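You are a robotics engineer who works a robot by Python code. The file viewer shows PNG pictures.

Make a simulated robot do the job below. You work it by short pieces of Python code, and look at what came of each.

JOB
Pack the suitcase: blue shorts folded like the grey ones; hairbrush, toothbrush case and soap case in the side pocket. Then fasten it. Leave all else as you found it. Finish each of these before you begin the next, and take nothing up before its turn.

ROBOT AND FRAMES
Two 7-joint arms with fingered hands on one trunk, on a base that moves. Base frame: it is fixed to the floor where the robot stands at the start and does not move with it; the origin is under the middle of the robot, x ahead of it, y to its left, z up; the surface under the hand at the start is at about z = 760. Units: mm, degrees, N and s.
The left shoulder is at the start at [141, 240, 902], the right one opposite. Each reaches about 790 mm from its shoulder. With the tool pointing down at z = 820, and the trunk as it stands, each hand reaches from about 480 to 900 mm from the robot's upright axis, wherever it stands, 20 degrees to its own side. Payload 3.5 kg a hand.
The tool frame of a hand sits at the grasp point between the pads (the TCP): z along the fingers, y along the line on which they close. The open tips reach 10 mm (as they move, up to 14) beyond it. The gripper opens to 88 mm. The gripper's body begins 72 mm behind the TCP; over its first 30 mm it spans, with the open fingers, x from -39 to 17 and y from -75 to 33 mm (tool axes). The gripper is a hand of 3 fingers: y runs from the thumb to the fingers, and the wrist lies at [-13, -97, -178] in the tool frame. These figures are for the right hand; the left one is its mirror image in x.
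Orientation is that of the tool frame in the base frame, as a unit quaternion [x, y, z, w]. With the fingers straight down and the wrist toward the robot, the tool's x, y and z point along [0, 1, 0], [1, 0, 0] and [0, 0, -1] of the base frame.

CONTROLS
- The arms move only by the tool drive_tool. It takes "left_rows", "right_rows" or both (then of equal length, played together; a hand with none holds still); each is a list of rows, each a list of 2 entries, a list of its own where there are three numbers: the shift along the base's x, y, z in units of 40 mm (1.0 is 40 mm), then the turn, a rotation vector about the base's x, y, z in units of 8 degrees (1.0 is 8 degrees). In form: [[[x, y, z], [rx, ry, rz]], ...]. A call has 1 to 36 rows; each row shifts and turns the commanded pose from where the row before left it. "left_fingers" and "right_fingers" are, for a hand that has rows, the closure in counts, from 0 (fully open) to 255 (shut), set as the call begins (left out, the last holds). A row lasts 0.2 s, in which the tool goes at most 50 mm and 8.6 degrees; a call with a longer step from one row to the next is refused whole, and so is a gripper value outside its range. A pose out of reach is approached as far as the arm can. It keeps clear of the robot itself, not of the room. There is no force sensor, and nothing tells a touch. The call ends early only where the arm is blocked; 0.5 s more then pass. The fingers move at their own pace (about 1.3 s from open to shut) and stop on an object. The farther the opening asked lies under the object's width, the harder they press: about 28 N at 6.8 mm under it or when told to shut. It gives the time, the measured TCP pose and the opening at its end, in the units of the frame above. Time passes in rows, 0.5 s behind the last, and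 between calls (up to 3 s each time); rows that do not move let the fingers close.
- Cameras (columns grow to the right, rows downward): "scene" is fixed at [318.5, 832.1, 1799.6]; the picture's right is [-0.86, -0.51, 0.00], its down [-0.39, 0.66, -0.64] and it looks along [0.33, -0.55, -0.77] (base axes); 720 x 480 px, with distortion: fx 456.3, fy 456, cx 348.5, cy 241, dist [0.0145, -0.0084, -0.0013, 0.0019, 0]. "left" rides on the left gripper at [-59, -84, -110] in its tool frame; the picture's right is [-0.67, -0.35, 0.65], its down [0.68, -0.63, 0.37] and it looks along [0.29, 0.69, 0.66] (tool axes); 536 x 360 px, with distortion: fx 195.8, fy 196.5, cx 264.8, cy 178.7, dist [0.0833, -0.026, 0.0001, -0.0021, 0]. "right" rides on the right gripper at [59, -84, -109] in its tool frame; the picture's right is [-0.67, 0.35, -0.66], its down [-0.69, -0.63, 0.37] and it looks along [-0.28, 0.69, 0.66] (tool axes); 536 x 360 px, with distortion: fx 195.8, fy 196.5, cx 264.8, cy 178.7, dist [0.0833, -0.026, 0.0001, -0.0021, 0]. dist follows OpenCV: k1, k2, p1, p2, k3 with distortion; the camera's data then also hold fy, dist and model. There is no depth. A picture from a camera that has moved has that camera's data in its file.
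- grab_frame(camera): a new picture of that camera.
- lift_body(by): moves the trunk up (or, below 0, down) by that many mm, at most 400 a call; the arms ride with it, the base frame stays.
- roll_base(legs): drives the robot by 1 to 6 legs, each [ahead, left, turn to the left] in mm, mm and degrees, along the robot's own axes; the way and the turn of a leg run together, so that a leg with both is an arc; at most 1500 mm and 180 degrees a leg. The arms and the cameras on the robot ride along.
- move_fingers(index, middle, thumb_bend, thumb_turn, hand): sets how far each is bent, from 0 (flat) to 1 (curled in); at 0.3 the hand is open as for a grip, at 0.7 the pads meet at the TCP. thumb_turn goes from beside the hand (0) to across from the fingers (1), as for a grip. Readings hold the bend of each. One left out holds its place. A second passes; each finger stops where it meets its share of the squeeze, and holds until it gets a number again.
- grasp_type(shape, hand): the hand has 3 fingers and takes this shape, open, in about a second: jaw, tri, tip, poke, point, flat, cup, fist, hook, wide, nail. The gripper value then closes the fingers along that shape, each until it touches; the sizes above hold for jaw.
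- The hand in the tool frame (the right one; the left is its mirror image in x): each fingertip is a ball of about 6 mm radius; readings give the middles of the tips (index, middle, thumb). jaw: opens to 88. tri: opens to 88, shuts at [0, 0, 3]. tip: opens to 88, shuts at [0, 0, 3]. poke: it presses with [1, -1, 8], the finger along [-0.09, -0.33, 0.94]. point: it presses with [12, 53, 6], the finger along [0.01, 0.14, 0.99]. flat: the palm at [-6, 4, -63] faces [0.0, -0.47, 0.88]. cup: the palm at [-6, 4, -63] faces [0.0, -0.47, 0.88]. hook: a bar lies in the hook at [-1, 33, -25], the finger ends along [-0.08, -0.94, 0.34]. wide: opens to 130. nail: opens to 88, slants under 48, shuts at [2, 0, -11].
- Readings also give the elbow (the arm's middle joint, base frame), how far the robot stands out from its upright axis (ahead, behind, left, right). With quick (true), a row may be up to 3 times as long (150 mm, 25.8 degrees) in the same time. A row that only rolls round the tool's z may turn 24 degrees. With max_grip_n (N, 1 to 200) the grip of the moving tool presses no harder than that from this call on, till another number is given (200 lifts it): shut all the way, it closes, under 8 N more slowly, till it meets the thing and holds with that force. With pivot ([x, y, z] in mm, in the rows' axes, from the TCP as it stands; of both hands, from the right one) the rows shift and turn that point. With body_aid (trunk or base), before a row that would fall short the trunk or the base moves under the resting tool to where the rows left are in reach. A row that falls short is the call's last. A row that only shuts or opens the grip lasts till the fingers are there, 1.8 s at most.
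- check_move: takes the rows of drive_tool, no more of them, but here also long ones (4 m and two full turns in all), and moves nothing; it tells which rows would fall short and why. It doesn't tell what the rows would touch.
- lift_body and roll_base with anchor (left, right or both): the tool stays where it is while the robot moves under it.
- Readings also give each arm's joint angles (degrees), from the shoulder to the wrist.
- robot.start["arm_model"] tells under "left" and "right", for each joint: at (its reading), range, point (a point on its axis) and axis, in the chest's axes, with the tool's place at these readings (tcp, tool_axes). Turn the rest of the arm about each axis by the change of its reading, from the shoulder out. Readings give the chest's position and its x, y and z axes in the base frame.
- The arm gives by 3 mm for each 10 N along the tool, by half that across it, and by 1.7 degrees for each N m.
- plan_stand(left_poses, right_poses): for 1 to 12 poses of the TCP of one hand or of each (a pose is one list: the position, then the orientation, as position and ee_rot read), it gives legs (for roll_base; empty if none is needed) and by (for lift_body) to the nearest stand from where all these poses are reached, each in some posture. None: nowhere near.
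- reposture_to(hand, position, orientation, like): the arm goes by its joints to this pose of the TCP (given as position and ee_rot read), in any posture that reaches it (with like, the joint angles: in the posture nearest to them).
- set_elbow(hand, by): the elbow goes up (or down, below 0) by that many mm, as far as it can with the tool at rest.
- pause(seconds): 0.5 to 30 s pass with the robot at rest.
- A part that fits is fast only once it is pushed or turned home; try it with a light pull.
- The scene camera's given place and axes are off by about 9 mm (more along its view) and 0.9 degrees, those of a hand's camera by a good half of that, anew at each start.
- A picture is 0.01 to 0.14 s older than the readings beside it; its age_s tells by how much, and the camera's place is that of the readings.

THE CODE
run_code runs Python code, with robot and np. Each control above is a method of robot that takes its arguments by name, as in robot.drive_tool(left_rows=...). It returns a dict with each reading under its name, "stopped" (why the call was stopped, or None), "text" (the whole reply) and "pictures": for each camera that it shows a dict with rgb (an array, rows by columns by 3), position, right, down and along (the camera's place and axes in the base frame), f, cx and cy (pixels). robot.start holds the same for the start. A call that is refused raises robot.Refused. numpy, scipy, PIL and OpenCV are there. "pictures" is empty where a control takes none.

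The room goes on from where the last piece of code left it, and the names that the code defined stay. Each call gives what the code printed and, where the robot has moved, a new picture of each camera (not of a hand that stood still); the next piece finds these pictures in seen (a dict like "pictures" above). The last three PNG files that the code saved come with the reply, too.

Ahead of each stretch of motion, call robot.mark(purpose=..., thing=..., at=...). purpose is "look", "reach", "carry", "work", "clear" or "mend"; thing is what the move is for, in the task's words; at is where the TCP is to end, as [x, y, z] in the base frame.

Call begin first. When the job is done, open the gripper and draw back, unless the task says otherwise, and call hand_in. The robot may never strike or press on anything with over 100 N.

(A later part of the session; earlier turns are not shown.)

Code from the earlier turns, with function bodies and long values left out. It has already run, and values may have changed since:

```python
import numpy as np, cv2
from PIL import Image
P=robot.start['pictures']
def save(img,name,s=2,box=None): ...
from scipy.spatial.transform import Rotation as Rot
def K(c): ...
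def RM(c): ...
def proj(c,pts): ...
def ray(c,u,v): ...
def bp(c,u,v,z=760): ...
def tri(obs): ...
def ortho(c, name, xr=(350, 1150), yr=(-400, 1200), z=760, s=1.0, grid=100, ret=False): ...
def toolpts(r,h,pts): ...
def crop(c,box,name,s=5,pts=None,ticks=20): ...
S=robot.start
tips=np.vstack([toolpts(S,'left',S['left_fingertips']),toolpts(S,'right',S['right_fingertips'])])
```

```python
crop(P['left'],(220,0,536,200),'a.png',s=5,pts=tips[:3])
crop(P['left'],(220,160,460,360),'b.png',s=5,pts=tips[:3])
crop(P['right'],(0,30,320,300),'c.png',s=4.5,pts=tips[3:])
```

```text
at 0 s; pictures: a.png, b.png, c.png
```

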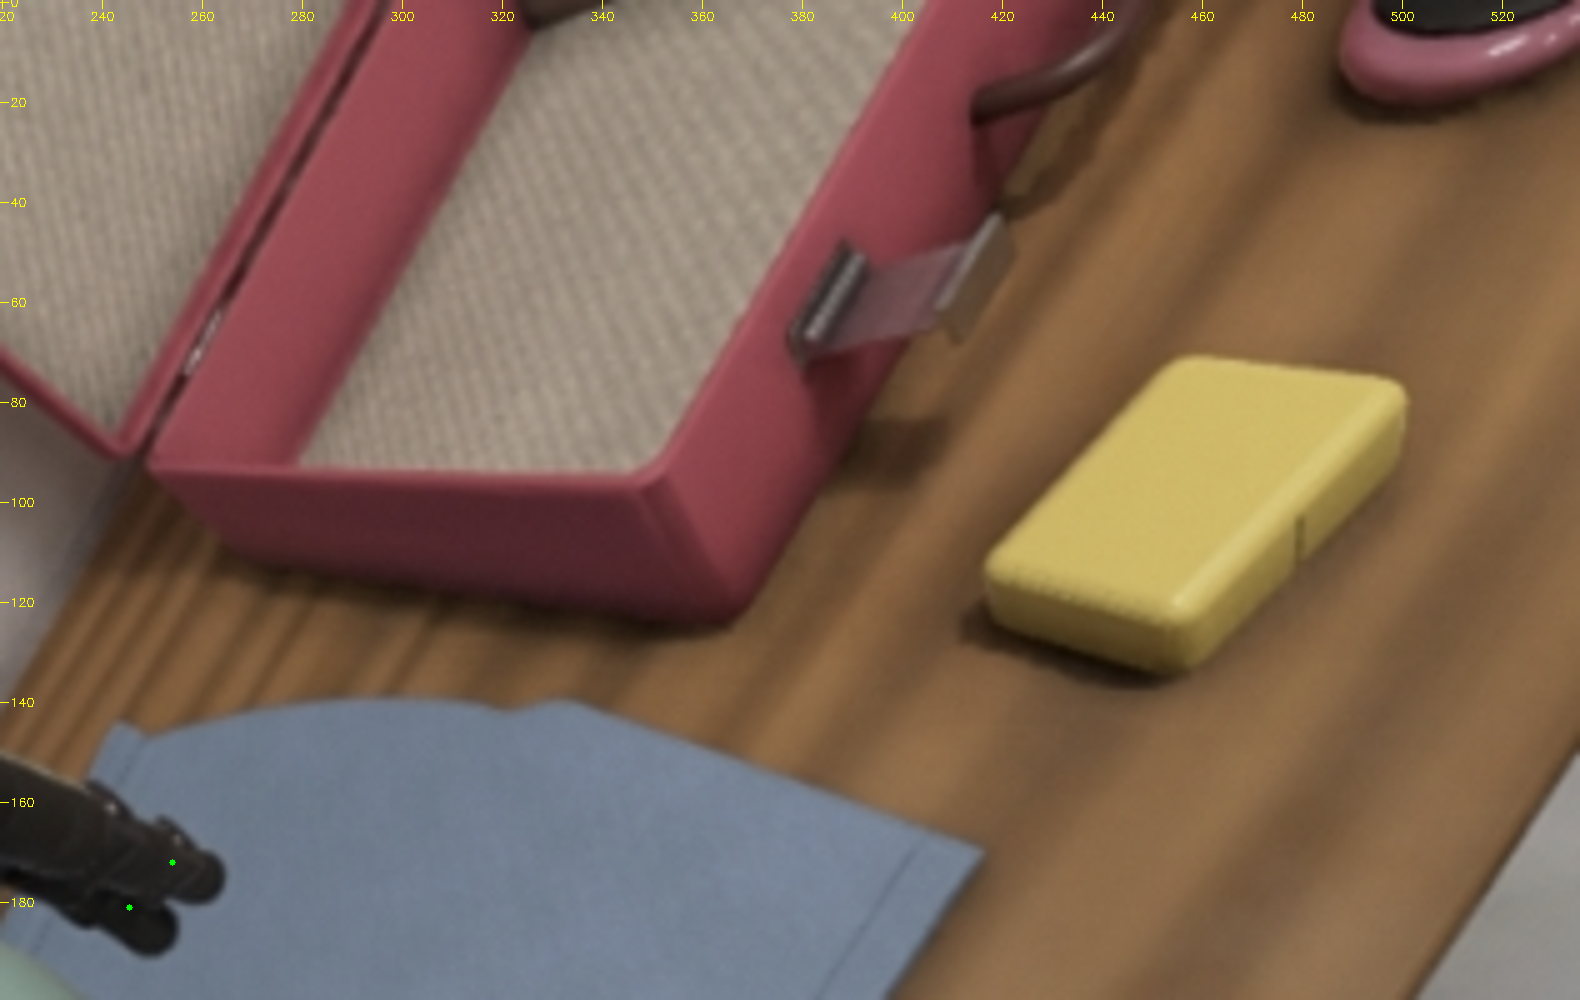

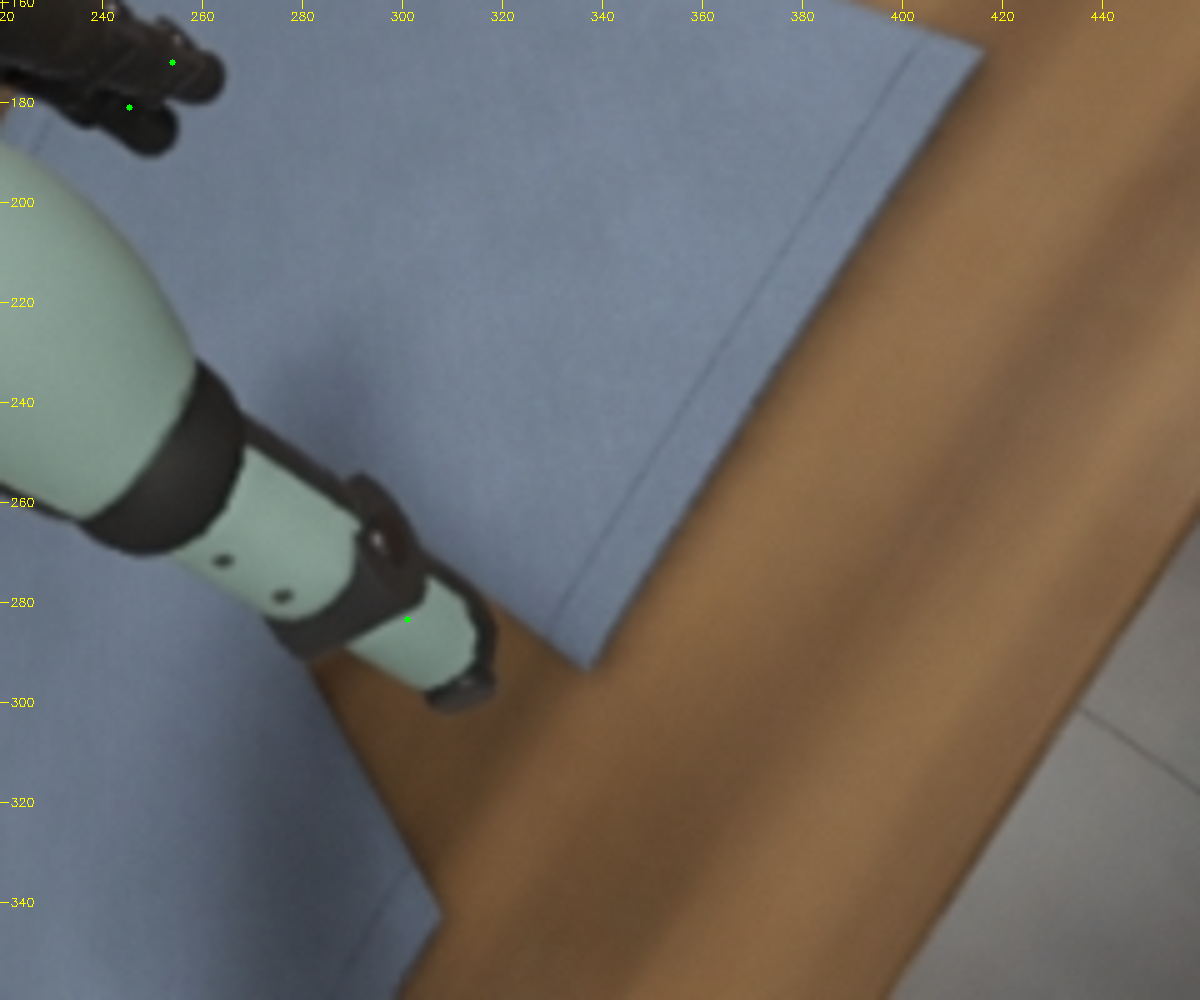

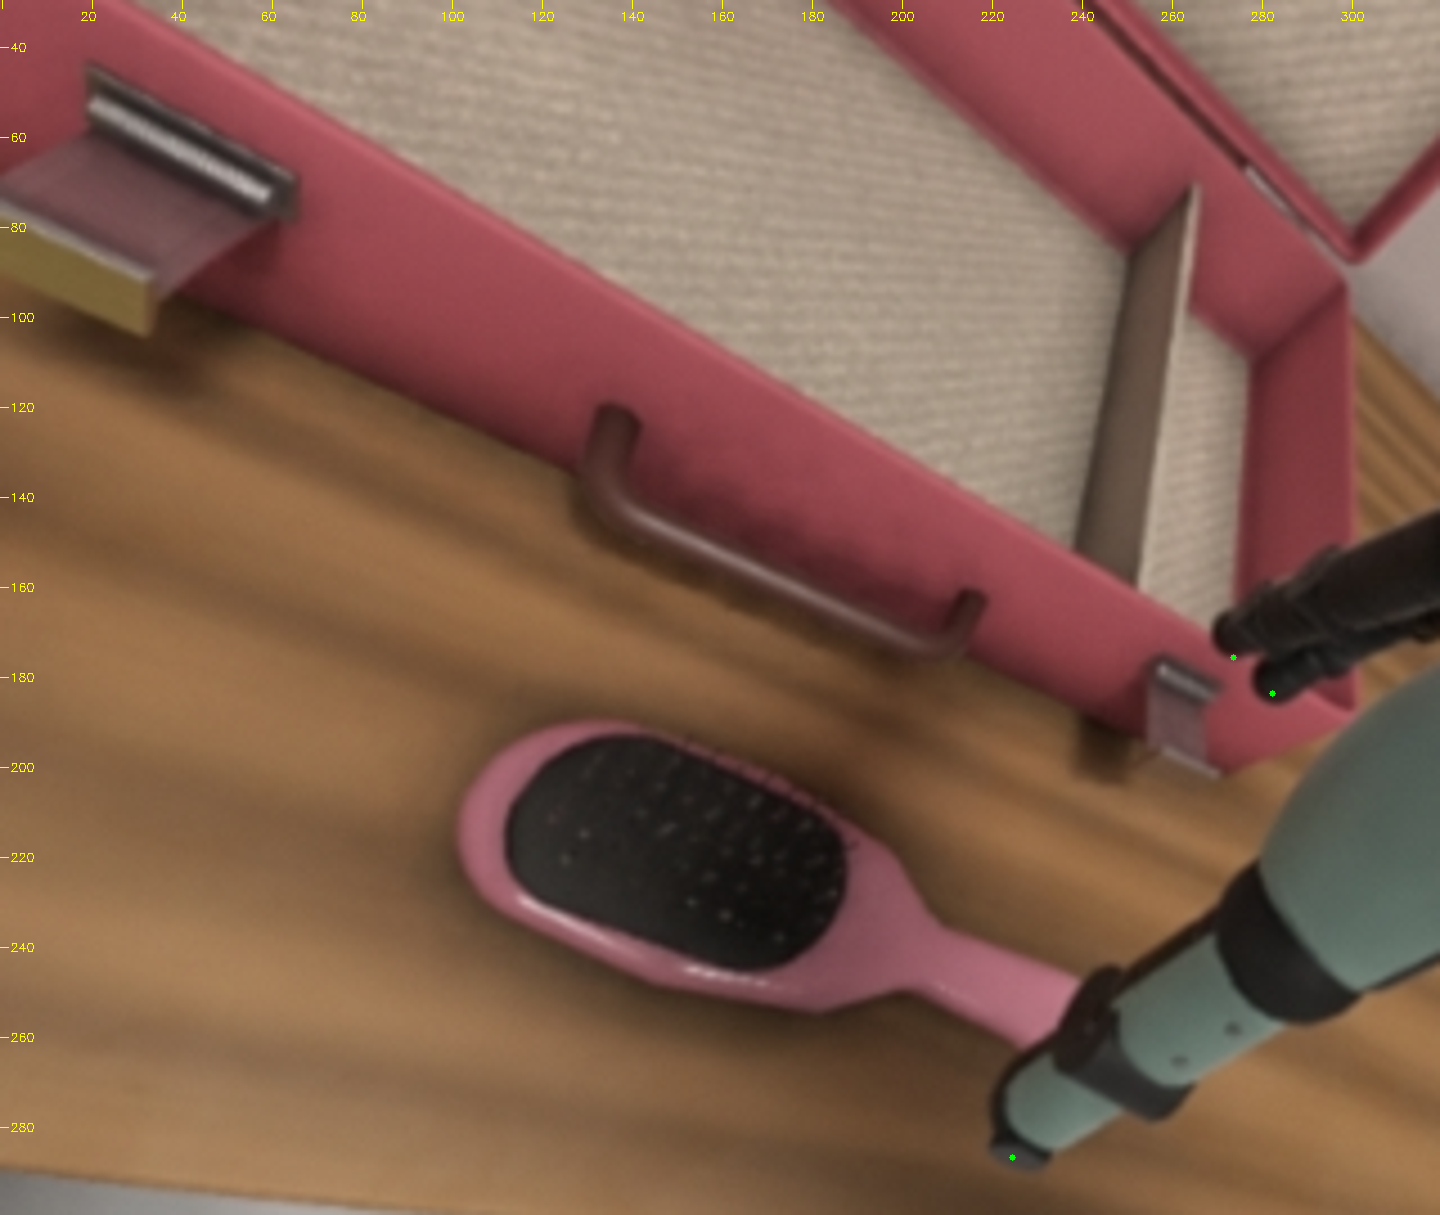

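```python
crop(P['scene'],(150,290,430,480),'a.png',s=5.5)
crop(P['left'],(100,300,200,360),'b.png',s=10)
```

```text
at 0 s; pictures: a.png, b.png
```

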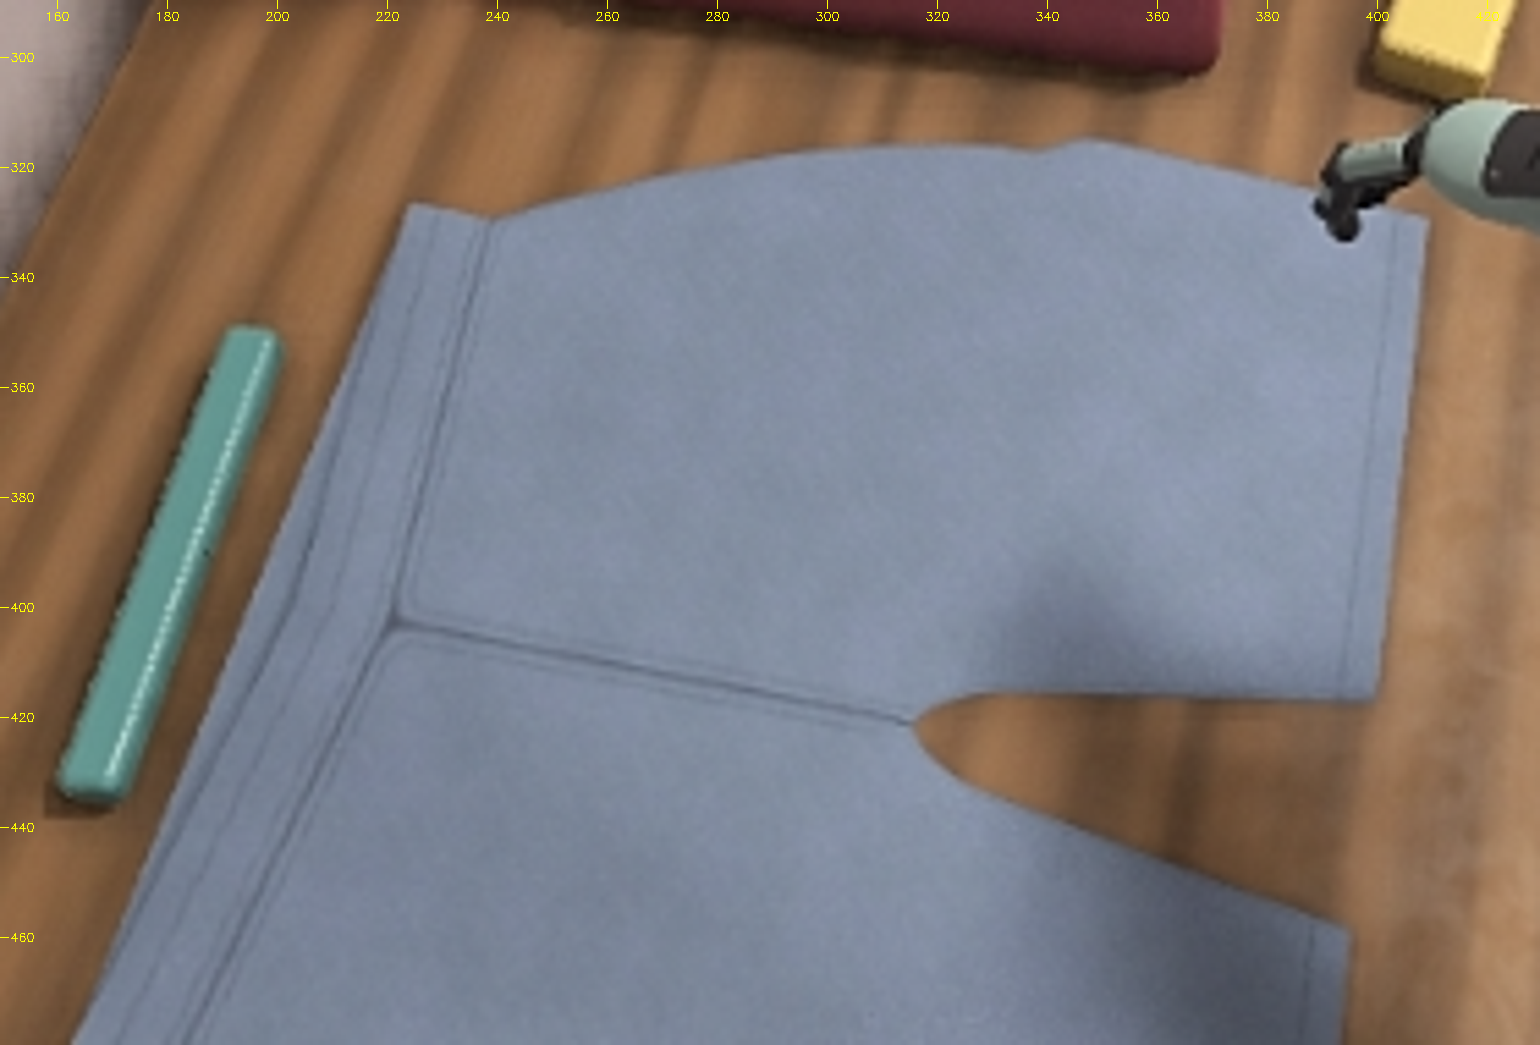

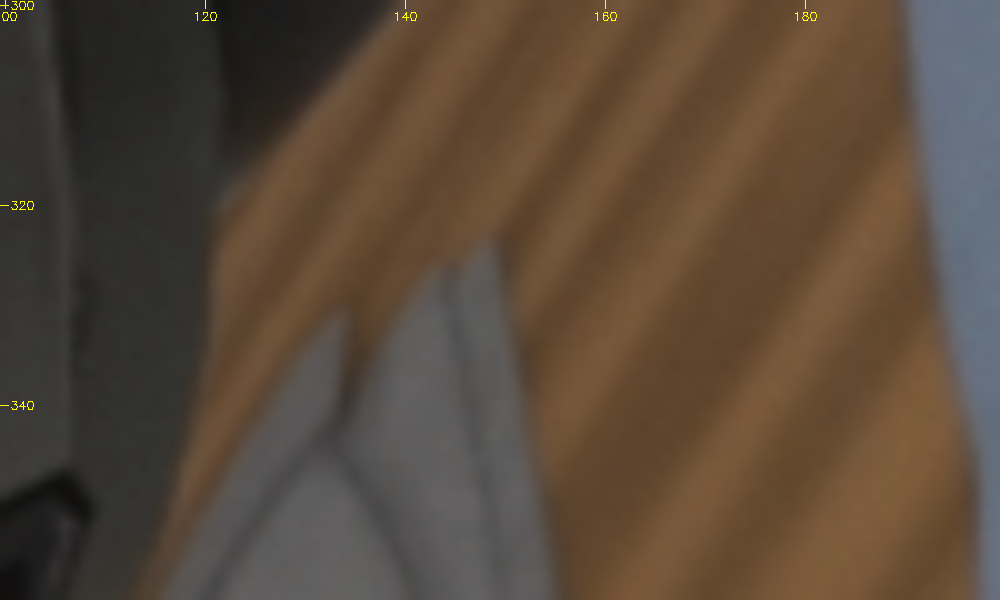

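```python
from scipy.optimize import least_squares
CAL={'scene':np.zeros(6),'left':np.zeros(6),'right':np.zeros(6)}
def corr(c,kind,p=None):
    p=CAL[kind] if p is None else p
    R=RM(c); R2=Rot.from_rotvec(np.radians(p[3:])).as_matrix()@R
    d=dict(c); d['position']=c['position']+p[:3]@R; d['right'],d['down'],d['along']=R2
    return d
FR={'s0':('scene',P['scene']),'l0':('left',P['left']),'r0':('right',P['right'])}
OBS=[]  # (frame, name, u, v, sigma)
def add(fr,d,sg=0.7):
    for k,(u,v) in d.items(): OBS.append((fr,k,u,v,sg))
add('l0',dict(T_hemRo=(416.5,169.5),T_wR=(243.5,143.5),T_wbR=(249.1,147.1),T_hemRi=(337.5,294.1),T_hemLi=(308.1,342.5)),.5)
add('l0',dict(T_notch=(321.5,141.9),T_bump=(332.5,139.1),FL=(349.5,96.1),BL=(249.5,92.1),divB=(326.1,5.9),latLr=(419.5,42.1),latLl=(406.9,61.9),hL=(414.5,21.1),lidBL=(243.5,90.9)),1.2)
add('s0',dict(T_wR=(224.2,326.6),T_wbR=(239,329.5),T_hemRo=(409.1,329.1),T_hemRi=(399.9,416.6),T_hemLi=(395.1,458.8)),.5)
add('s0',dict(T_notch=(338.6,317.1),T_bump=(347.3,314.8),FL=(371.7,283.9),BL=(246.2,267.9),FRt=(388.4,163.5),BR=(287.7,153.5),divT=(281.3,181.5),divB=(283.1,196.4),inBR=(291.1,174.2),lidBL=(242.2,265.5),lidBR=(284.4,151.3),latLr=(393.1,260.7),latLl=(392.7,270.9),latRr=(401.5,185.1),latRl=(401.1,192.5),hL=(378.9,243.3),hR=(383.5,213.3)),.8)
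add('r0',dict(latLr=(33.9,90.6),latRl=(257.3,195.7),latRr=(271.1,201.7),hL=(136.8,122.8),hR=(215.5,162.8),divT=(265.3,70.8),divB=(250.2,86.2),inBR=(277.7,109.5),BR=(299.5,91.7),FRt=(301.7,187.7),lidBR=(300.6,87.7)),1.2)
KN=[] # known 3D points (frame, xyz, u,v,sigma)
KN+=[('l0',tips[0],259.5,174.9,1),('l0',tips[1],249.5,185.5,1),('l0',tips[2],311.5,294,3)]
KN+=[('r0',tips[3],274.2,170.2,1),('r0',tips[4],283.1,180.6,1),('r0',tips[5],226.6,282.8,3)]
KN+=[('s0',tips[1],393.8,330.8,.8),('s0',tips[2],443,351,1),('s0',tips[3],419.7,177.8,.8),('s0',tips[5],455.3,190.3,1)]
def bundle(verbose=True):
    names=sorted({o[1] for o in OBS}); idx={n:i for i,n in enumerate(names)}
    X0=[]
    for n in names:
        ob=[(corr(FR[f][1],FR[f][0]),u,v) for f,k,u,v,s in OBS if k==n]
        X0.append(bp(*ob[0]) if n.startswith('T_') else tri(ob)[0])
    kinds=['scene','left','right']
    def res(x):
        cal={k:x[6*i:6*i+6] for i,k in enumerate(kinds)}; zt=x[18]; X=x[19:].reshape(-1,3)
        cs={f:corr(c,k,cal[k]) for f,(k,c) in FR.items()}
        r=[]
        for f,k,u,v,s in OBS: r+=list((proj(cs[f],X[idx[k]])[0]-[u,v])/s)
        for f,p,u,v,s in KN: r+=list((proj(cs[f],p)[0]-[u,v])/s)
        for n in names:
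            if n.startswith('T_'): r.append((X[idx[n]][2]-zt)/1.)
        r+=list(cal['scene']/[6,6,10,.6,.6,.6])+list(cal['left']/[3.5,3.5,5,.4,.4,.4])+list(cal['right']/[3.5,3.5,5,.4,.4,.4])+[(zt-762)/10]
        return np.array(r)
    x0=np.concatenate([CAL[k] for k in kinds]+[[762]]+X0)
    so=least_squares(res,x0,loss='soft_l1',f_scale=1.5)
    for i,k in enumerate(kinds): CAL[k]=so.x[6*i:6*i+6]
    cov=np.linalg.inv(so.jac.T@so.jac)
    X=so.x[19:].reshape(-1,3)
    if verbose:
        print({k:np.round(v,2) for k,v in CAL.items()},'zt',so.x[18],'+-',np.sqrt(cov[18,18]),'rms',np.sqrt(np.mean(so.fun**2)))
    return {n:X[idx[n]] for n in names},so
np.set_printoptions(precision=1,suppress=True,linewidth=150)
PT,so=bundle()
A=np.radians(20); 
def uvz(p): p=np.asarray(p,float); return np.stack([p[...,0]*np.cos(A)+p[...,1]*np.sin(A),-p[...,0]*np.sin(A)+p[...,1]*np.cos(A),p[...,2]],-1)
for n,p in PT.items(): print(n,p,uvz(p))
print(so.fun[:2*(len(OBS)+len(KN))].reshape(-1,2).T)
```

```text
{'scene': array([ 3.8, -0.3,  6.3,  0.2, -0.8, -0.4]), 'left': array([-5.1, -4.2, -1.6,  0.1, -0.2,  0.2]), 'right': array([-1.1,  3.4, -1.1,  0.1, -0.1, -0.2])} zt 763.2139124543484 +- 2.8588218445615174 rms 0.5198474210998011
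BL [888.7 350.9 849.3] [955.1  25.8 849.3]
BR [1057.8  -77.8  849.4] [ 967.4 -434.9  849.4]
FL [584.3 237.4 853.9] [630.3  23.3 853.9]
FRt [ 754.  -190.4  854.7] [ 643.4 -436.8  854.7]
T_bump [620.1 294.8 763.1] [683.6  64.9 763.1]
T_hemLi [360.  545.4 762.9] [524.8 389.4 762.9]
T_hemRi [388.5 462.6 763.6] [523.3 301.8 763.6]
T_hemRo [463.6 253.  763.2] [522.1  79.2 763.2]
T_notch [636.1 312.9 763.2] [704.8  76.4 763.2]
T_wR [873.6 482.5 763.2] [986.  154.6 763.2]
T_wbR [835.6 470.6 763.3] [946.2 156.5 763.3]
divB [1012.3   26.3  767.6] [ 960.2 -321.6  767.6]
divT [1013.6   23.5  828.5] [ 960.6 -324.6  828.5]
hL [647.7  72.7 803.7] [ 633.6 -153.2  803.7]
hR [688.8 -37.8 804.7] [ 634.4 -271.1  804.7]
inBR [1051.6  -74.7  766.2] [ 962.6 -429.9  766.2]
latLl [561.9 161.3 839.8] [583.2 -40.6 839.8]
latLr [580.3 126.  832.5] [588.4 -80.1 832.5]
latRl [ 674.5 -120.9  832.2] [ 592.5 -344.3  832.2]
latRr [ 686.9 -149.9  832.4] [ 594.2 -375.8  832.4]
lidBL [892.4 358.5 864.5] [961.2  31.7 864.5]
lidBR [1066.9  -73.5  856.5] [ 977.4 -434.   856.5]
[[-0.  -0.1  0.1  0.3 -0.1  0.1 -0.2  0.   0.  -0.  -0.3 -0.1  0.8  0.   0.  -0.   0.1 -0.2 -0.4 -0.   0.2 -0.1 -0.  -0.1 -0.   0.   0.1 -0.  -0.1
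  -0.  -0.9  0.2 -0.1 -0.2 -0.5  0.  -0.5 -1.  -0.8  0.1  0.   0.5  0.6  0.1  0.   0.4  0.5 -0.7  0.5 -1.1  0.2  0.   0.2  0.5  0.4  1.4  0.6]
 [-0.2  0.4 -0.1 -0.3  0.5 -0.1  0.2 -0.9 -0.   0.2 -0.1  0.4 -0.  -0.6 -0.3  0.1  0.4  0.6 -0.7  0.1 -0.2  1.1  0.   0.4  0.   0.3  0.2  0.1  0.4
   0.4 -0.9 -0.6 -1.  -1.3  0.4  0.   0.6  0.2  0.1 -0.4 -0.  -0.  -0.1 -0.   0.   0.   0.   1.3 -0.4 -1.6  1.5 -0.8 -1.1 -0.  -0.5  0.9 -0.1]]
at 0 s; pictures: none, as the robot has not moved
```

```python
def xyz(p):
    p=np.asarray(p,float); return np.stack([p[...,0]*np.cos(A)-p[...,1]*np.sin(A),p[...,0]*np.sin(A)+p[...,1]*np.cos(A),p[...,2]],-1)
def orthoT(c,name,ur=(400,1150),vr=(-500,1100),z=762,s=1.0,grid=100,ret=False,pts=None):
    H=int((ur[1]-ur[0])*s);W=int((vr[1]-vr[0])*s)
    xs=ur[1]-(np.arange(H)+.5)/s; ys=vr[1]-(np.arange(W)+.5)/s
    X,Y=np.meshgrid(xs,ys,indexing='ij')
    uv=proj(c,xyz(np.stack([X.ravel(),Y.ravel(),np.full(X.size,z)],1))).astype(np.float32)
    im=np.ascontiguousarray(cv2.remap(c['rgb'],uv[:,0].reshape(H,W),uv[:,1].reshape(H,W),cv2.INTER_CUBIC))
    if grid:
        ov=im.copy()
        for x in range(int(np.ceil(ur[0]/grid))*grid,int(ur[1])+1,grid):
            r=int((ur[1]-x)*s);cv2.line(ov,(0,r),(W,r),(255,255,0),1)
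            for q in (im,ov): cv2.putText(q,str(x),(2,r-2),0,.45,(255,255,255),1)
        for y in range(int(np.ceil(vr[0]/grid))*grid,int(vr[1])+1,grid):
            r=int((vr[1]-y)*s);cv2.line(ov,(r,0),(r,H),(255,255,0),1)
            for q in (im,ov): cv2.putText(q,str(y),(r+2,12),0,.45,(255,255,255),1)
        im=cv2.addWeighted(im,.75,ov,.25,0)
    if pts is not None:
        for p in pts: cv2.circle(im,(int((vr[1]-p[1])*s),int((ur[1]-p[0])*s)),3,(255,0,0),-1)
    if name: Image.fromarray(im).save(name)
    if ret: return im
sc=corr(P['scene'],'scene'); lc=corr(P['left'],'left')
orthoT(sc,'a.png',ur=(350,1250),vr=(-800,700))
orthoT(lc,'b.png',ur=(350,1250),vr=(-300,1200))
for z in (600,650,700,750):
    print(z,[bp(sc,u,v,z) for u,v in [(514,305),(519,289),(527,282),(720,400),(688,438),(580,394),(640,313),(696,337),(516,365)]])
for z in (0,80,160,250): print(z,[bp(sc,u,v,z) for u,v in [(457,440),(463,420),(473,395),(480,458)]])
print([uvz(bp(sc,u,v,762)) for u,v in [(456,128),(446,300),(437,478),(271,107),(82,478)]])
```

```text
600 [array([246. , -74.6, 600. ]), array([ 250.1, -140. ,  600. ]), array([ 236., -179.,  600.]), array([-308.8,  -59.4,  600. ]), array([-244.7,   89.1,  600. ]), array([ 12.4, 109.1, 600. ]), array([ -88.5, -237.2,  600. ]), array([-239.6, -232.5,  600. ]), array([183.2, 114. , 600. ])]
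650 [array([249. , -36.9, 650. ]), array([252.9, -99.6, 650. ]), array([ 239.4, -136.9,  650. ]), array([-282.6,  -22.3,  650. ]), array([-221.2,  120. ,  650. ]), array([ 25.2, 139.2, 650. ]), array([ -71.5, -192.7,  650. ]), array([-216.3, -188.2,  650. ]), array([188.9, 143.8, 650. ])]
700 [array([252. ,   0.8, 700. ]), array([255.7, -59.1, 700. ]), array([242.8, -94.9, 700. ]), array([-256.4,   14.7,  700. ]), array([-197.6,  150.8,  700. ]), array([ 37.9, 169.2, 700. ]), array([ -54.5, -148.2,  700. ]), array([-193. , -143.9,  700. ]), array([194.5, 173.6, 700. ])]
750 [array([255. ,  38.5, 750. ]), array([258.5, -18.7, 750. ]), array([246.2, -52.8, 750. ]), array([-230.2,   51.8,  750. ]), array([-174.1,  181.7,  750. ]), array([ 50.7, 199.2, 750. ]), array([ -37.6, -103.7,  750. ]), array([-169.7,  -99.6,  750. ]), array([200.1, 203.4, 750. ])]
0 [array([218.7, 162.3,   0. ]), array([225.6,  81.1,   0. ]), array([226.4, -31.8,   0. ]), array([123. , 179.3,   0. ])]
80 [array([223.1, 191.9,  80. ]), array([229.7, 114.4,  80. ]), array([230.4,   6.4,  80. ]), array([131.7, 208.1,  80. ])]
160 [array([227.5, 221.5, 160. ]), array([233.8, 147.6, 160. ]), array([234.5,  44.7, 160. ]), array([140.3, 236.9, 160. ])]
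250 [array([232.4, 254.8, 250. ]), array([238.4, 184.9, 250. ]), array([239. ,  87.7, 250. ]), array([150.1, 269.4, 250. ])]
[array([ 426.8, -790.8,  762. ]), array([433.4, -26.5, 762. ]), array([435.7, 411. , 762. ]), array([1139. , -796.6,  762. ]), array([1151.9,  538.9,  762. ])]
at 0 s; pictures: a.png, b.png
```

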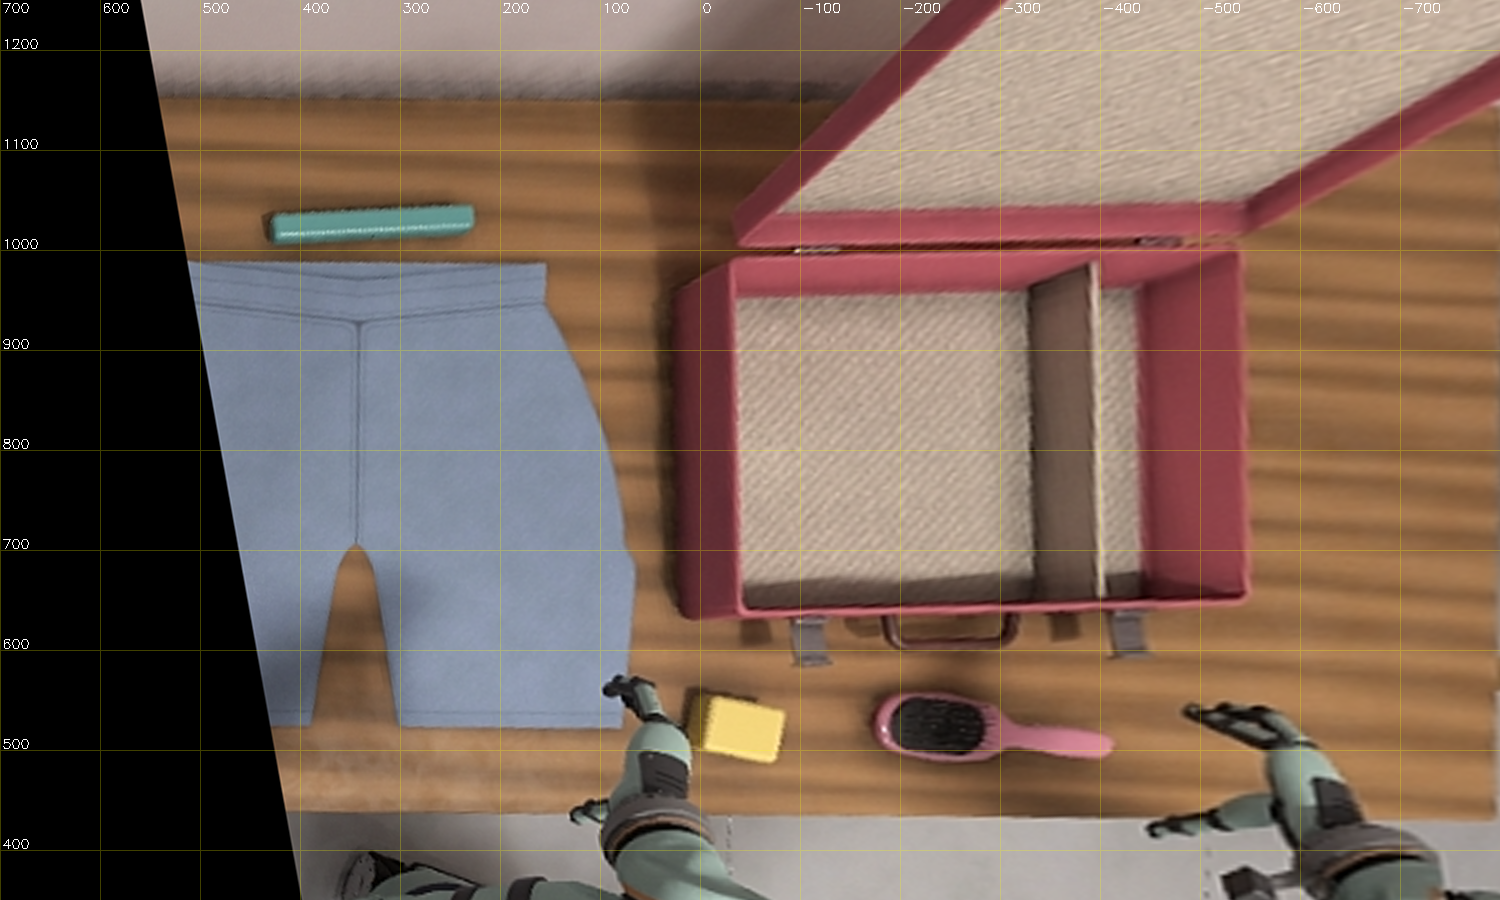

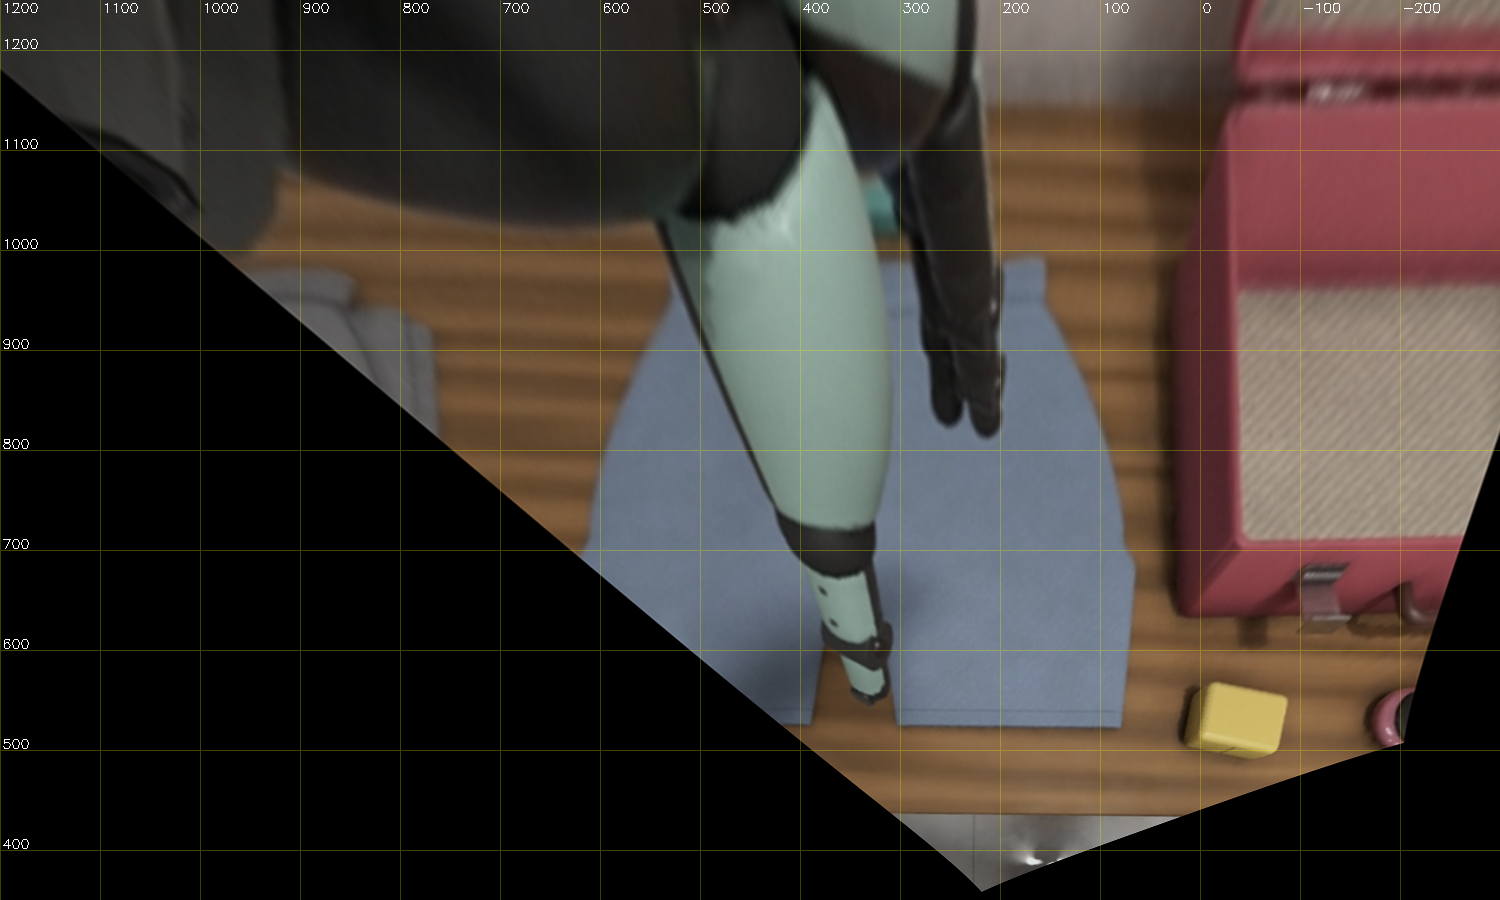

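```python
AM=robot.start['arm_model']
def fk(h,q,full=False):
    m=AM[h]; R=np.eye(3); t=np.zeros(3); pts=[]; axs=[]
    for i in range(7):
        a=np.array(m['axis'][i]); a/=np.linalg.norm(a); p=np.array(m['point'][i])
        pts.append(R@p+t); axs.append(R@a)
        Ri=Rot.from_rotvec(a*np.radians(q[i]-m['at'][i])).as_matrix()
        t=R@(p-Ri@p)+t; R=R@Ri
    T=R@np.array(m['tcp'])+t; Rt=R@np.array(m['tool_axes']).T
    return (T,Rt,np.array(pts),np.array(axs)) if full else (T,Rt)
R0=np.array([[0,1,0],[1,0,0],[0,0,-1.]]).T
def Rz(d): return Rot.from_euler('z',d,degrees=True).as_matrix()
def ori(yaw,pitch=0,roll=0):
    # table frame yaw of tool y; pitch>0: fingers swing toward tool +y; roll>0: fingers swing toward the left of the yaw direction
    return Rz(20+yaw)@Rot.from_euler('y',-pitch,degrees=True).as_matrix()@Rot.from_euler('x',roll,degrees=True).as_matrix()@R0
def pose(u,v,z,yaw,pitch=0,roll=0): return (xyz([u,v,z]),ori(yaw,pitch,roll))
ST=robot.start
def cur(h,r=None):
    r=r or ST; return (np.array(r[h+'_position'],float),Rot.from_quat(r[h+'_ee_rot']).as_matrix())
def mkrows(p0,wps,ns):
    rows=[];p,R=p0
    for (p1,R1),n in zip(wps,ns):
        rv=np.degrees(Rot.from_matrix(R1@R.T).as_rotvec())
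        for i in range(n): rows.append([[float(x) for x in (p1-p)/n/40],[float(x) for x in rv/n/8]])
        p,R=p1,R1
    return rows
def to_here(ps,stand):
    # poses meant for a stand (u,v,heading in table frame) -> same relative poses from where the robot is now
    b=xyz([stand[0],stand[1],0]); x,y,hd=ST['robot x, y, heading']
    M=Rz(hd-(20+stand[2]))
    return [(M@(p-b)+[x,y,0],M@R) for p,R in ps]
def chk(L=None,Rr=None,stand=None):
    kw={}
    for h,w in (('left',L),('right',Rr)):
        if w is None: continue
        if stand is not None: w=to_here(w,stand)
        kw[h+'_rows']=mkrows(cur(h),w,[1]*len(w))
    return robot.check_move(**kw)
def arc(u,v0,v1,z0,h,yaw,n=6,pitch=0,roll=0):
    return [pose(u,v0+(v1-v0)*(1-np.cos(t))/2,z0+h*np.sin(t),yaw,pitch,roll) for t in np.linspace(0,np.pi,n+1)]
for stand in [(150,480,-20),(150,520,-35)]:
    Lw=[pose(965,175,900,-30)]+arc(965,175,515,765,150,-30)
    Rw=[pose(545,100,900,60)]+arc(545,100,590,765,210,60)
    r=chk(Lw,Rw,stand); print(stand,r['text'])
print(r.keys())
```

```text
(150, 480, -20) left hand would fall short: row 1, 2, 3, 4, 5, 6, 7, 8 (row 1: joint 2 at its end (1 is at the shoulder); short by 289.0 mm and 5.0 degrees; another posture of the arm reaches the last pose; with body_aid the robot looks for a place from which the rows are in reach)
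right hand would fall short: row 1, 2, 3, 4, 5, 6, 7, 8 (row 1: joint 7 at its end (1 is at the shoulder); short by 83.0 mm and 42.0 degrees; another posture of the arm reaches the last pose; with body_aid the robot looks for a place from which the rows are in reach)
left fingertips at the last pose, as now bent (base frame): [[798.0, 295.0, 766.0], [801.0, 309.0, 765.0], [701.0, 318.0, 767.0]]
right fingertips at the last pose, as now bent (base frame): [[335.0, 286.0, 766.0], [349.0, 285.0, 765.0], [322.0, 188.0, 767.0]]
(150, 520, -35) left hand would fall short: row 1, 2, 3, 4, 5, 6 (row 1: joint 2 at its end (1 is at the shoulder); short by 180.0 mm and 2.0 degrees; another posture of the arm reaches the last pose; with body_aid the robot looks for a place from which the rows are in reach)
right hand would fall short: row 1, 2, 3, 4, 5, 6, 7, 8 (row 1: joint 7 at its end (1 is at the shoulder); short by 41.0 mm and 53.0 degrees; the last pose is in reach with the trunk moved by 50.0 mm; with body_aid the robot looks for a place from which the rows are in reach)
left fingertips at the last pose, as now bent (base frame): [[717.0, 460.0, 766.0], [717.0, 474.0, 765.0], [618.0, 457.0, 767.0]]
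right fingertips at the last pose, as now bent (base frame): [[272.0, 331.0, 766.0], [286.0, 333.0, 765.0], [286.0, 233.0, 767.0]]
dict_keys(['stopped', 'text', 'left hand would fall short', 'right hand would fall short', 'left fingertips at the last pose, as now bent (base frame)', 'right fingertips at the last pose, as now bent (base frame)', 'pictures'])
at 0 s; pictures: scene
```

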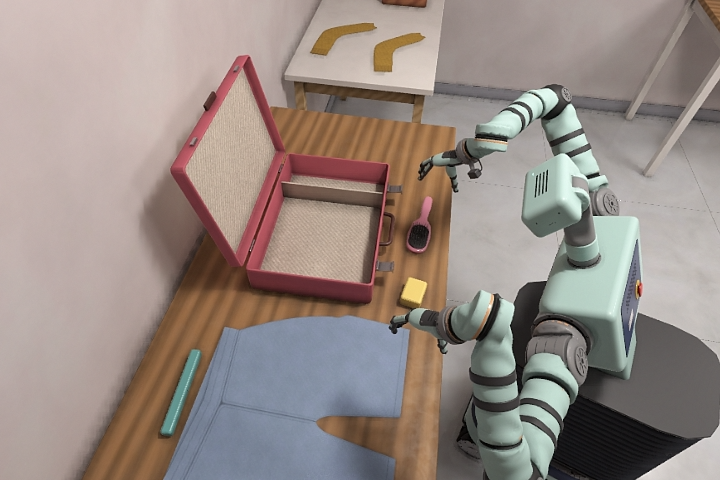

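```python
LIM=np.array(AM['left']['range'])
def _rv(a,th):
    Kx=np.array([[0,-a[2],a[1]],[a[2],0,-a[0]],[-a[1],a[0],0]]); return np.eye(3)+np.sin(th)*Kx+(1-np.cos(th))*Kx@Kx
_M={h:(np.array(AM[h]['axis'])/np.linalg.norm(AM[h]['axis'],axis=1)[:,None],np.array(AM[h]['point']),np.array(AM[h]['at']),np.array(AM[h]['tcp']),np.array(AM[h]['tool_axes']).T) for h in ('left','right')}
def fk(h,q,full=False):
    ax,pt,at,tcp,ta=_M[h]; R=np.eye(3); t=np.zeros(3); pts=np.zeros((7,3)); axs=np.zeros((7,3))
    for i in range(7):
        pts[i]=R@pt[i]+t; axs[i]=R@ax[i]
        Ri=_rv(ax[i],np.radians(q[i]-at[i])); t=R@(pt[i]-Ri@pt[i])+t; R=R@Ri
    return (R@tcp+t,R@ta,pts,axs) if full else (R@tcp+t,R@ta)
def logR(R):
    w=np.array([R[2,1]-R[1,2],R[0,2]-R[2,0],R[1,0]-R[0,1]])/2; s=np.linalg.norm(w); c=(np.trace(R)-1)/2
    return w if s<1e-9 else w/s*np.arctan2(s,c)
def ik(h,p,R,q0,it=60,mg=3,cen=0.0):
    q=np.array(q0,float); lo=LIM[:,0]+mg; hi=LIM[:,1]-mg; q=np.clip(q,lo,hi)
    for k in range(it):
        T,Rt,pts,axs=fk(h,q,True)
        e=np.concatenate([(p-T)/300,logR(R@Rt.T)])
        if np.linalg.norm(e)<1e-3 and (cen==0 or k>8): break
        J=np.vstack([np.cross(axs,T-pts).T/300,axs.T])
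        n=np.linalg.norm(e)
        if n>.4: e=e*.4/n
        free=np.ones(7)
        for _ in range(3):
            Jf=J*free; Ji=Jf.T@np.linalg.inv(Jf@Jf.T+2e-3*np.eye(6)); dq=Ji@e
            if cen and k<8:
                x=(q-(lo+hi)/2)/((hi-lo)/2); g=-x**5*cen*free
                Vn=np.linalg.svd(J)[2][-1]; dq=dq+Vn*(Vn@g)
            bad=((q+np.degrees(dq)>hi)|(q+np.degrees(dq)<lo))&(free>0)
            if not bad.any(): break
            free[bad]=0
        q=np.clip(q+np.degrees(dq),lo,hi)
    T,Rt=fk(h,q)
    return q,np.linalg.norm(p-T),np.degrees(np.linalg.norm(logR(R@Rt.T)))
CH0=(np.array(S['chest position'])-[-2.4,1,0],np.array(S['chest axes']).T)
def chest_at(stand,ch=None):
    ch=ch or CH0; M=Rz(20+stand[2]); return (M@ch[0]+xyz([stand[0],stand[1],0]),M@ch[1])
def chest_now(r=None): r=r or ST; return (np.array(r['chest position']),np.array(r['chest axes']).T)
def inchest(ch,ps): return (ch[1].T@(ps[0]-ch[0]),ch[1].T@ps[1])
def sols(h,ps,ch,n=40,seed=0):
    rng=np.random.default_rng(seed); p,R=inchest(ch,ps); out=[]
    for i in range(n):
        q,ep,er=ik(h,p,R,rng.uniform(LIM[:,0],LIM[:,1]),it=50)
        if ep<2 and er<1 and all(np.abs(q-o).max()>20 for o in out): out.append(q)
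    return out
def elbow(h,q,ch): return ch[0]+ch[1]@fk(h,q,True)[2][3]
ch=chest_at((150,480,-20))
import time;t0=time.time()
for h,ps in [('left',pose(965,175,765,-30)),('left',pose(965,515,765,-30)),('right',pose(545,100,765,0)),('right',pose(545,590,765,60))]:
    print(h,uvz(ps[0]))
    for q in sorted(sols(h,ps,ch),key=lambda q:(q[5]>0,q[0])): print('  ',q,uvz(elbow(h,q,ch)))
print(time.time()-t0)
```

```text
left [965. 175. 765.]
left [965. 515. 765.]
   [  81.7   26.9   22.2   75.    56.6 -120.7   26.3] [661.6 610.7 768.8]
   [ 83.2  60.9 -27.4  75.1  87.5 -89.4  39.4] [672.7 740.8 849.1]
   [ 131.8   73.1 -115.6   76.   116.   -43.9   29.7] [ 662.2  739.5 1010.9]
   [ 144.7   66.3 -140.6   75.4  134.3  -31.7   17.2] [ 656.5  707.8 1050. ]
   [145.3  16.5 141.9  75.3 -71.6 -58.5 -58.8] [ 630.2  488.8 1038.1]
   [  79.5   52.2  -12.5   74.8 -160.8  100.   156.6] [671.9 715.4 815.3]
   [ 92.2  10.9  48.6  75.6 125.1 121.3 102.7] [648.8 525.3 790.5]
   [142.4  13.  135.5  75.5  80.9  64.4  88.6] [ 629.3  475.6 1021.3]
right [545. 100. 765.]
   [-56.5 117.8  87.3 134.5  87.4 -62.6  72.3] [221.5 -81.7 995. ]
   [ 13.8 138.6   9.9 137.3  82.3 -31.1  75.8] [ 235.2  -15.5 1106.1]
   [  53.4   42.2    8.1  140.1  122.5 -159.1   97.3] [321.4 -14.  705.7]
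   [ 55.2  83.9 -11.9 140.3  97.4 -93.6  76.4] [ 243.6 -102.5  874.1]
   [ -22.9  119.5   53.6  135.3 -121.8   56.6 -137.4] [ 222.5  -74.  1018. ]
   [  13.2  137.2   11.   137.3 -113.8   32.7 -121.2] [ 233.9  -20.1 1101.4]
   [  56.3   86.   -14.   140.4 -137.    90.8 -157.6] [ 241.1 -103.3  884.9]
right [545. 590. 765.]
   [  83.2  -17.5  -43.8  103.1   80.2 -131.6   63.2] [462.6 302.9 738.5]
   [ 164.4   10.9 -104.5  104.7   94.5  -23.8   67. ] [ 461.4  272.6 1112.7]
   [ 144.1   13.3  -88.1  105.  -115.7   50.1 -137.2] [ 514.6  227.7 1034.9]
   [ 166.3   10.4 -106.   104.8  -95.8   21.3 -124. ] [ 455.   278.3 1118.4]
5.1196489334106445
at 0 s; pictures: none, as the robot has not moved
```

```python
chR=(CH0[0],CH0[1])
def relpose(x,y,z,yaw,pitch=0,roll=0): return (np.array([x,y,z],float),ori(yaw-20,pitch,roll))
SEEDS=[[83,61,-27,75,87,-89,39],[131,60,-100,90,110,-45,40],[55,84,-12,130,97,-94,76],[150,20,-100,104,94,-30,67],[100,20,-50,104,85,-100,60],[100,70,-50,100,120,-100,120],[100,70,-50,100,60,-80,0]]
def best(h,ps,ch,zmin=860,mg=6):
    p,R=inchest(ch,ps); b=None
    for s in SEEDS:
        q,ep,er=ik(h,p,R,s,it=30,mg=mg)
        if ep<2 and er<1:
            e=elbow(h,q,ch)
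            if e[2]>zmin: return q
    return None
for yaw in (0,-30,-60,-90,25):
    print('left, rel yaw',yaw,' columns y from 500 to -250')
    for x in range(900,299,-50):
        print(x,''.join('#' if best('left',relpose(x,y,770,yaw),chR) is not None else '.' for y in range(500,-251,-50)))
```

```text
left, rel yaw 0  columns y from 500 to -250
900 ................
850 ....#####.......
800 .###########....
750 #############...
700 ##############..
650 ###############.
600 ################
550 ################
500 #####....#######
450 ##........######
400 .#.........#####
350 #............###
300 #..............#
left, rel yaw -30  columns y from 500 to -250
900 ................
850 ................
800 ...#########....
750 .#############..
700 ###############.
650 ################
600 ################
550 ################
500 ######...#######
450 #####.....######
400 ...........#####
350 ##..........####
300 .#..........####
left, rel yaw -60  columns y from 500 to -250
900 ................
850 ................
800 ......###.......
750 ...##########...
700 .#############..
650 ################
600 ################
550 ################
500 ################
450 ######....######
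400 #####......#####
350 ###.........####
300 .##..........###
left, rel yaw -90  columns y from 500 to -250
900 ................
850 ................
800 ................
750 ......###.......
700 ...##########...
650 .##############.
600 ..##############
550 ...#############
500 ...#############
450 ...#############
400 ...####...######
350 ...........#####
300 ............####
left, rel yaw 25  columns y from 500 to -250
900 ................
850 ...#####........
800 ###########.....
750 ############....
700 #############...
650 ##############..
600 ###############.
550 ################
500 ####....########
450 ##..........####
400 ...............#
350 #...............
300 ................
at 0 s; pictures: none, as the robot has not moved
```

```python
def stand_now():
    x,y,h=ST['robot x, y, heading']; p=uvz([x,y,0]); return np.array([p[0],p[1],h-20])
def leg_to(stand,frm=None):
    frm=stand_now() if frm is None else frm
    d=np.array([stand[0]-frm[0],stand[1]-frm[1],0.]); th=stand[2]-frm[2]
    d=Rz(-frm[2]-th/2)@d; t=np.radians(th)
    k=1 if abs(t)<1e-6 else (t/2)/np.sin(t/2)
    return [float(d[0]*k),float(d[1]*k),float(th)]
def show(r):
    global ST
    ST={**ST,**r}
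    print('stopped:',r.get('stopped'),'t',r.get('t'),'stand',stand_now())
    for h in ('left','right'):
        p,R=cur(h); print(h,'uvz',uvz(p),'open',ST[h+'_opening'],'q',np.array(ST[h+'_joint angles']),'elbow',uvz(ST[h+'_elbow']))
def here(h): return [float(x) for x in cur(h)[0]]
leg=leg_to((130,40,32)); print(leg)
robot.mark(purpose='reach',thing='blue shorts',at=[float(x) for x in xyz([130,40,0])+Rz(52)@np.array([408,387,993])])
r=robot.roll_base(legs=[leg]); show(r); print(r['text'])
```

```text
[139.9348491548557, 25.34469067371953, 52.2]
stopped: None t 3.0 stand [138.4  39.6  32.5]
left uvz [267.5 584.4 994. ] open 88.0 q [ -14.8   96.7   99.4  117.2  153.4 -132.9   84.2] elbow [-18.5 576.3 965.4]
right uvz [641.6 273.2 960.1] open 87.7 q [ 154.3   64.5  -87.3  110.2 -119.3  103.3 -133.9] elbow [ 641.   -67.  1105.4]
t: 3.0
left_position: [51.5, 640.7, 994.0]
left_ee_rot: [0.324, 0.946, -0.001, 0.0]
left_opening: 88.0
left_shape: jaw
left_bend: [0.3, 0.3, 0.3, 0.97]
left_fingertips: [[-4.4, 48.7, 2.2], [8.5, 49.8, 3.0], [0.4, -50.5, 0.6]]
left_joint angles: [-14.8, 96.7, 99.4, 117.2, 153.4, -132.9, 84.2]
left_elbow: [-214.5, 535.2, 965.4]
right_position: [509.5, 476.2, 960.1]
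right_ee_rot: [0.324, 0.946, -0.002, 0.0]
right_opening: 87.7
right_shape: jaw
right_bend: [0.3, 0.3, 0.3, 0.97]
right_fingertips: [[4.3, 48.6, 2.4], [-8.4, 50.7, 3.2], [0.7, -50.1, 1.2]]
right_joint angles: [154.3, 64.5, -87.3, 110.2, -119.3, 103.3, -133.9]
right_elbow: [625.2, 156.3, 1105.4]
trunk travel left (down, up): [-25.0, 430.0]
robot x, y, heading: [116.5, 84.5, 52.5]
stands out: [620.0, 261.0, 603.0, 421.0]
chest position: [180.5, 173.5, 914.4]
chest axes: [[0.5416, 0.6989, -0.4672], [-0.7908, 0.6121, -0.0011], [0.2852, 0.3701, 0.8841]]
at 3 s; pictures: scene, right, left
```

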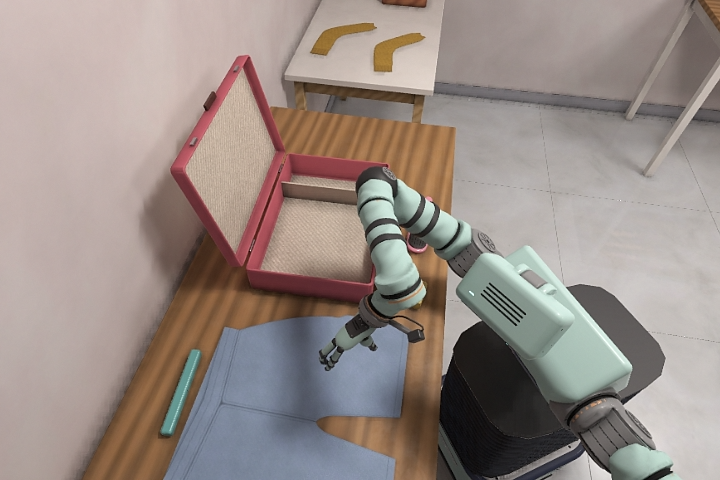

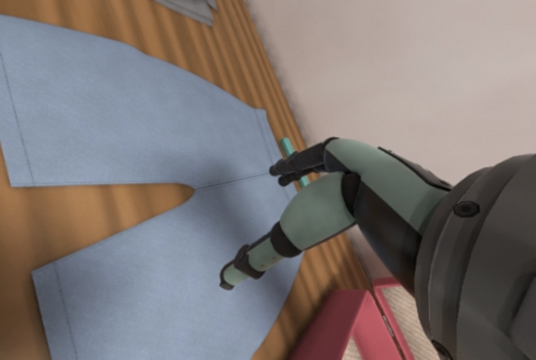

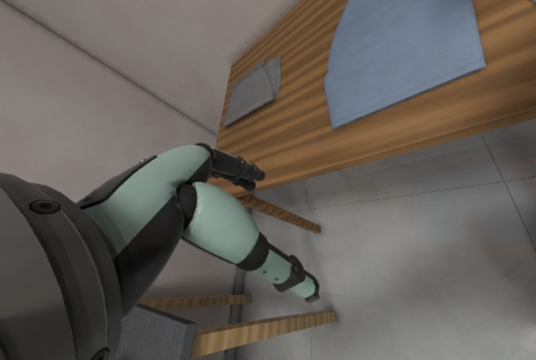

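```python
P1=dict(seen)
FR['s1']=('scene',P1['scene']);FR['l1']=('left',P1['left']);FR['r1']=('right',P1['right'])
ST1=dict(ST)
def avg(cam,n=6):
    fs=[robot.grab_frame(camera=cam)['pictures'][cam] for i in range(n)]
    c=dict(fs[0]); c['rgb']=np.clip(np.mean([f['rgb'].astype(float) for f in fs],0)+.5,0,255).astype(np.uint8); return c
la=avg('left',8); ra=avg('right',8)
def enh(c,lo=30,hi=170):
    d=dict(c); d['rgb']=np.clip((c['rgb'].astype(float)-lo)/(hi-lo)*255,0,255).astype(np.uint8); return d
crop(enh(la,40,140),(210,45,300,135),'a.png',s=11,ticks=10)
crop(enh(ra,40,170),(135,0,235,40),'b.png',s=11,ticks=10)
orthoT(enh(corr(la,'left'),30,160),'c.png',ur=(400,1200),vr=(200,1300),s=1.2)
```

```text
at 3 s; pictures: a.png, b.png, c.png
```

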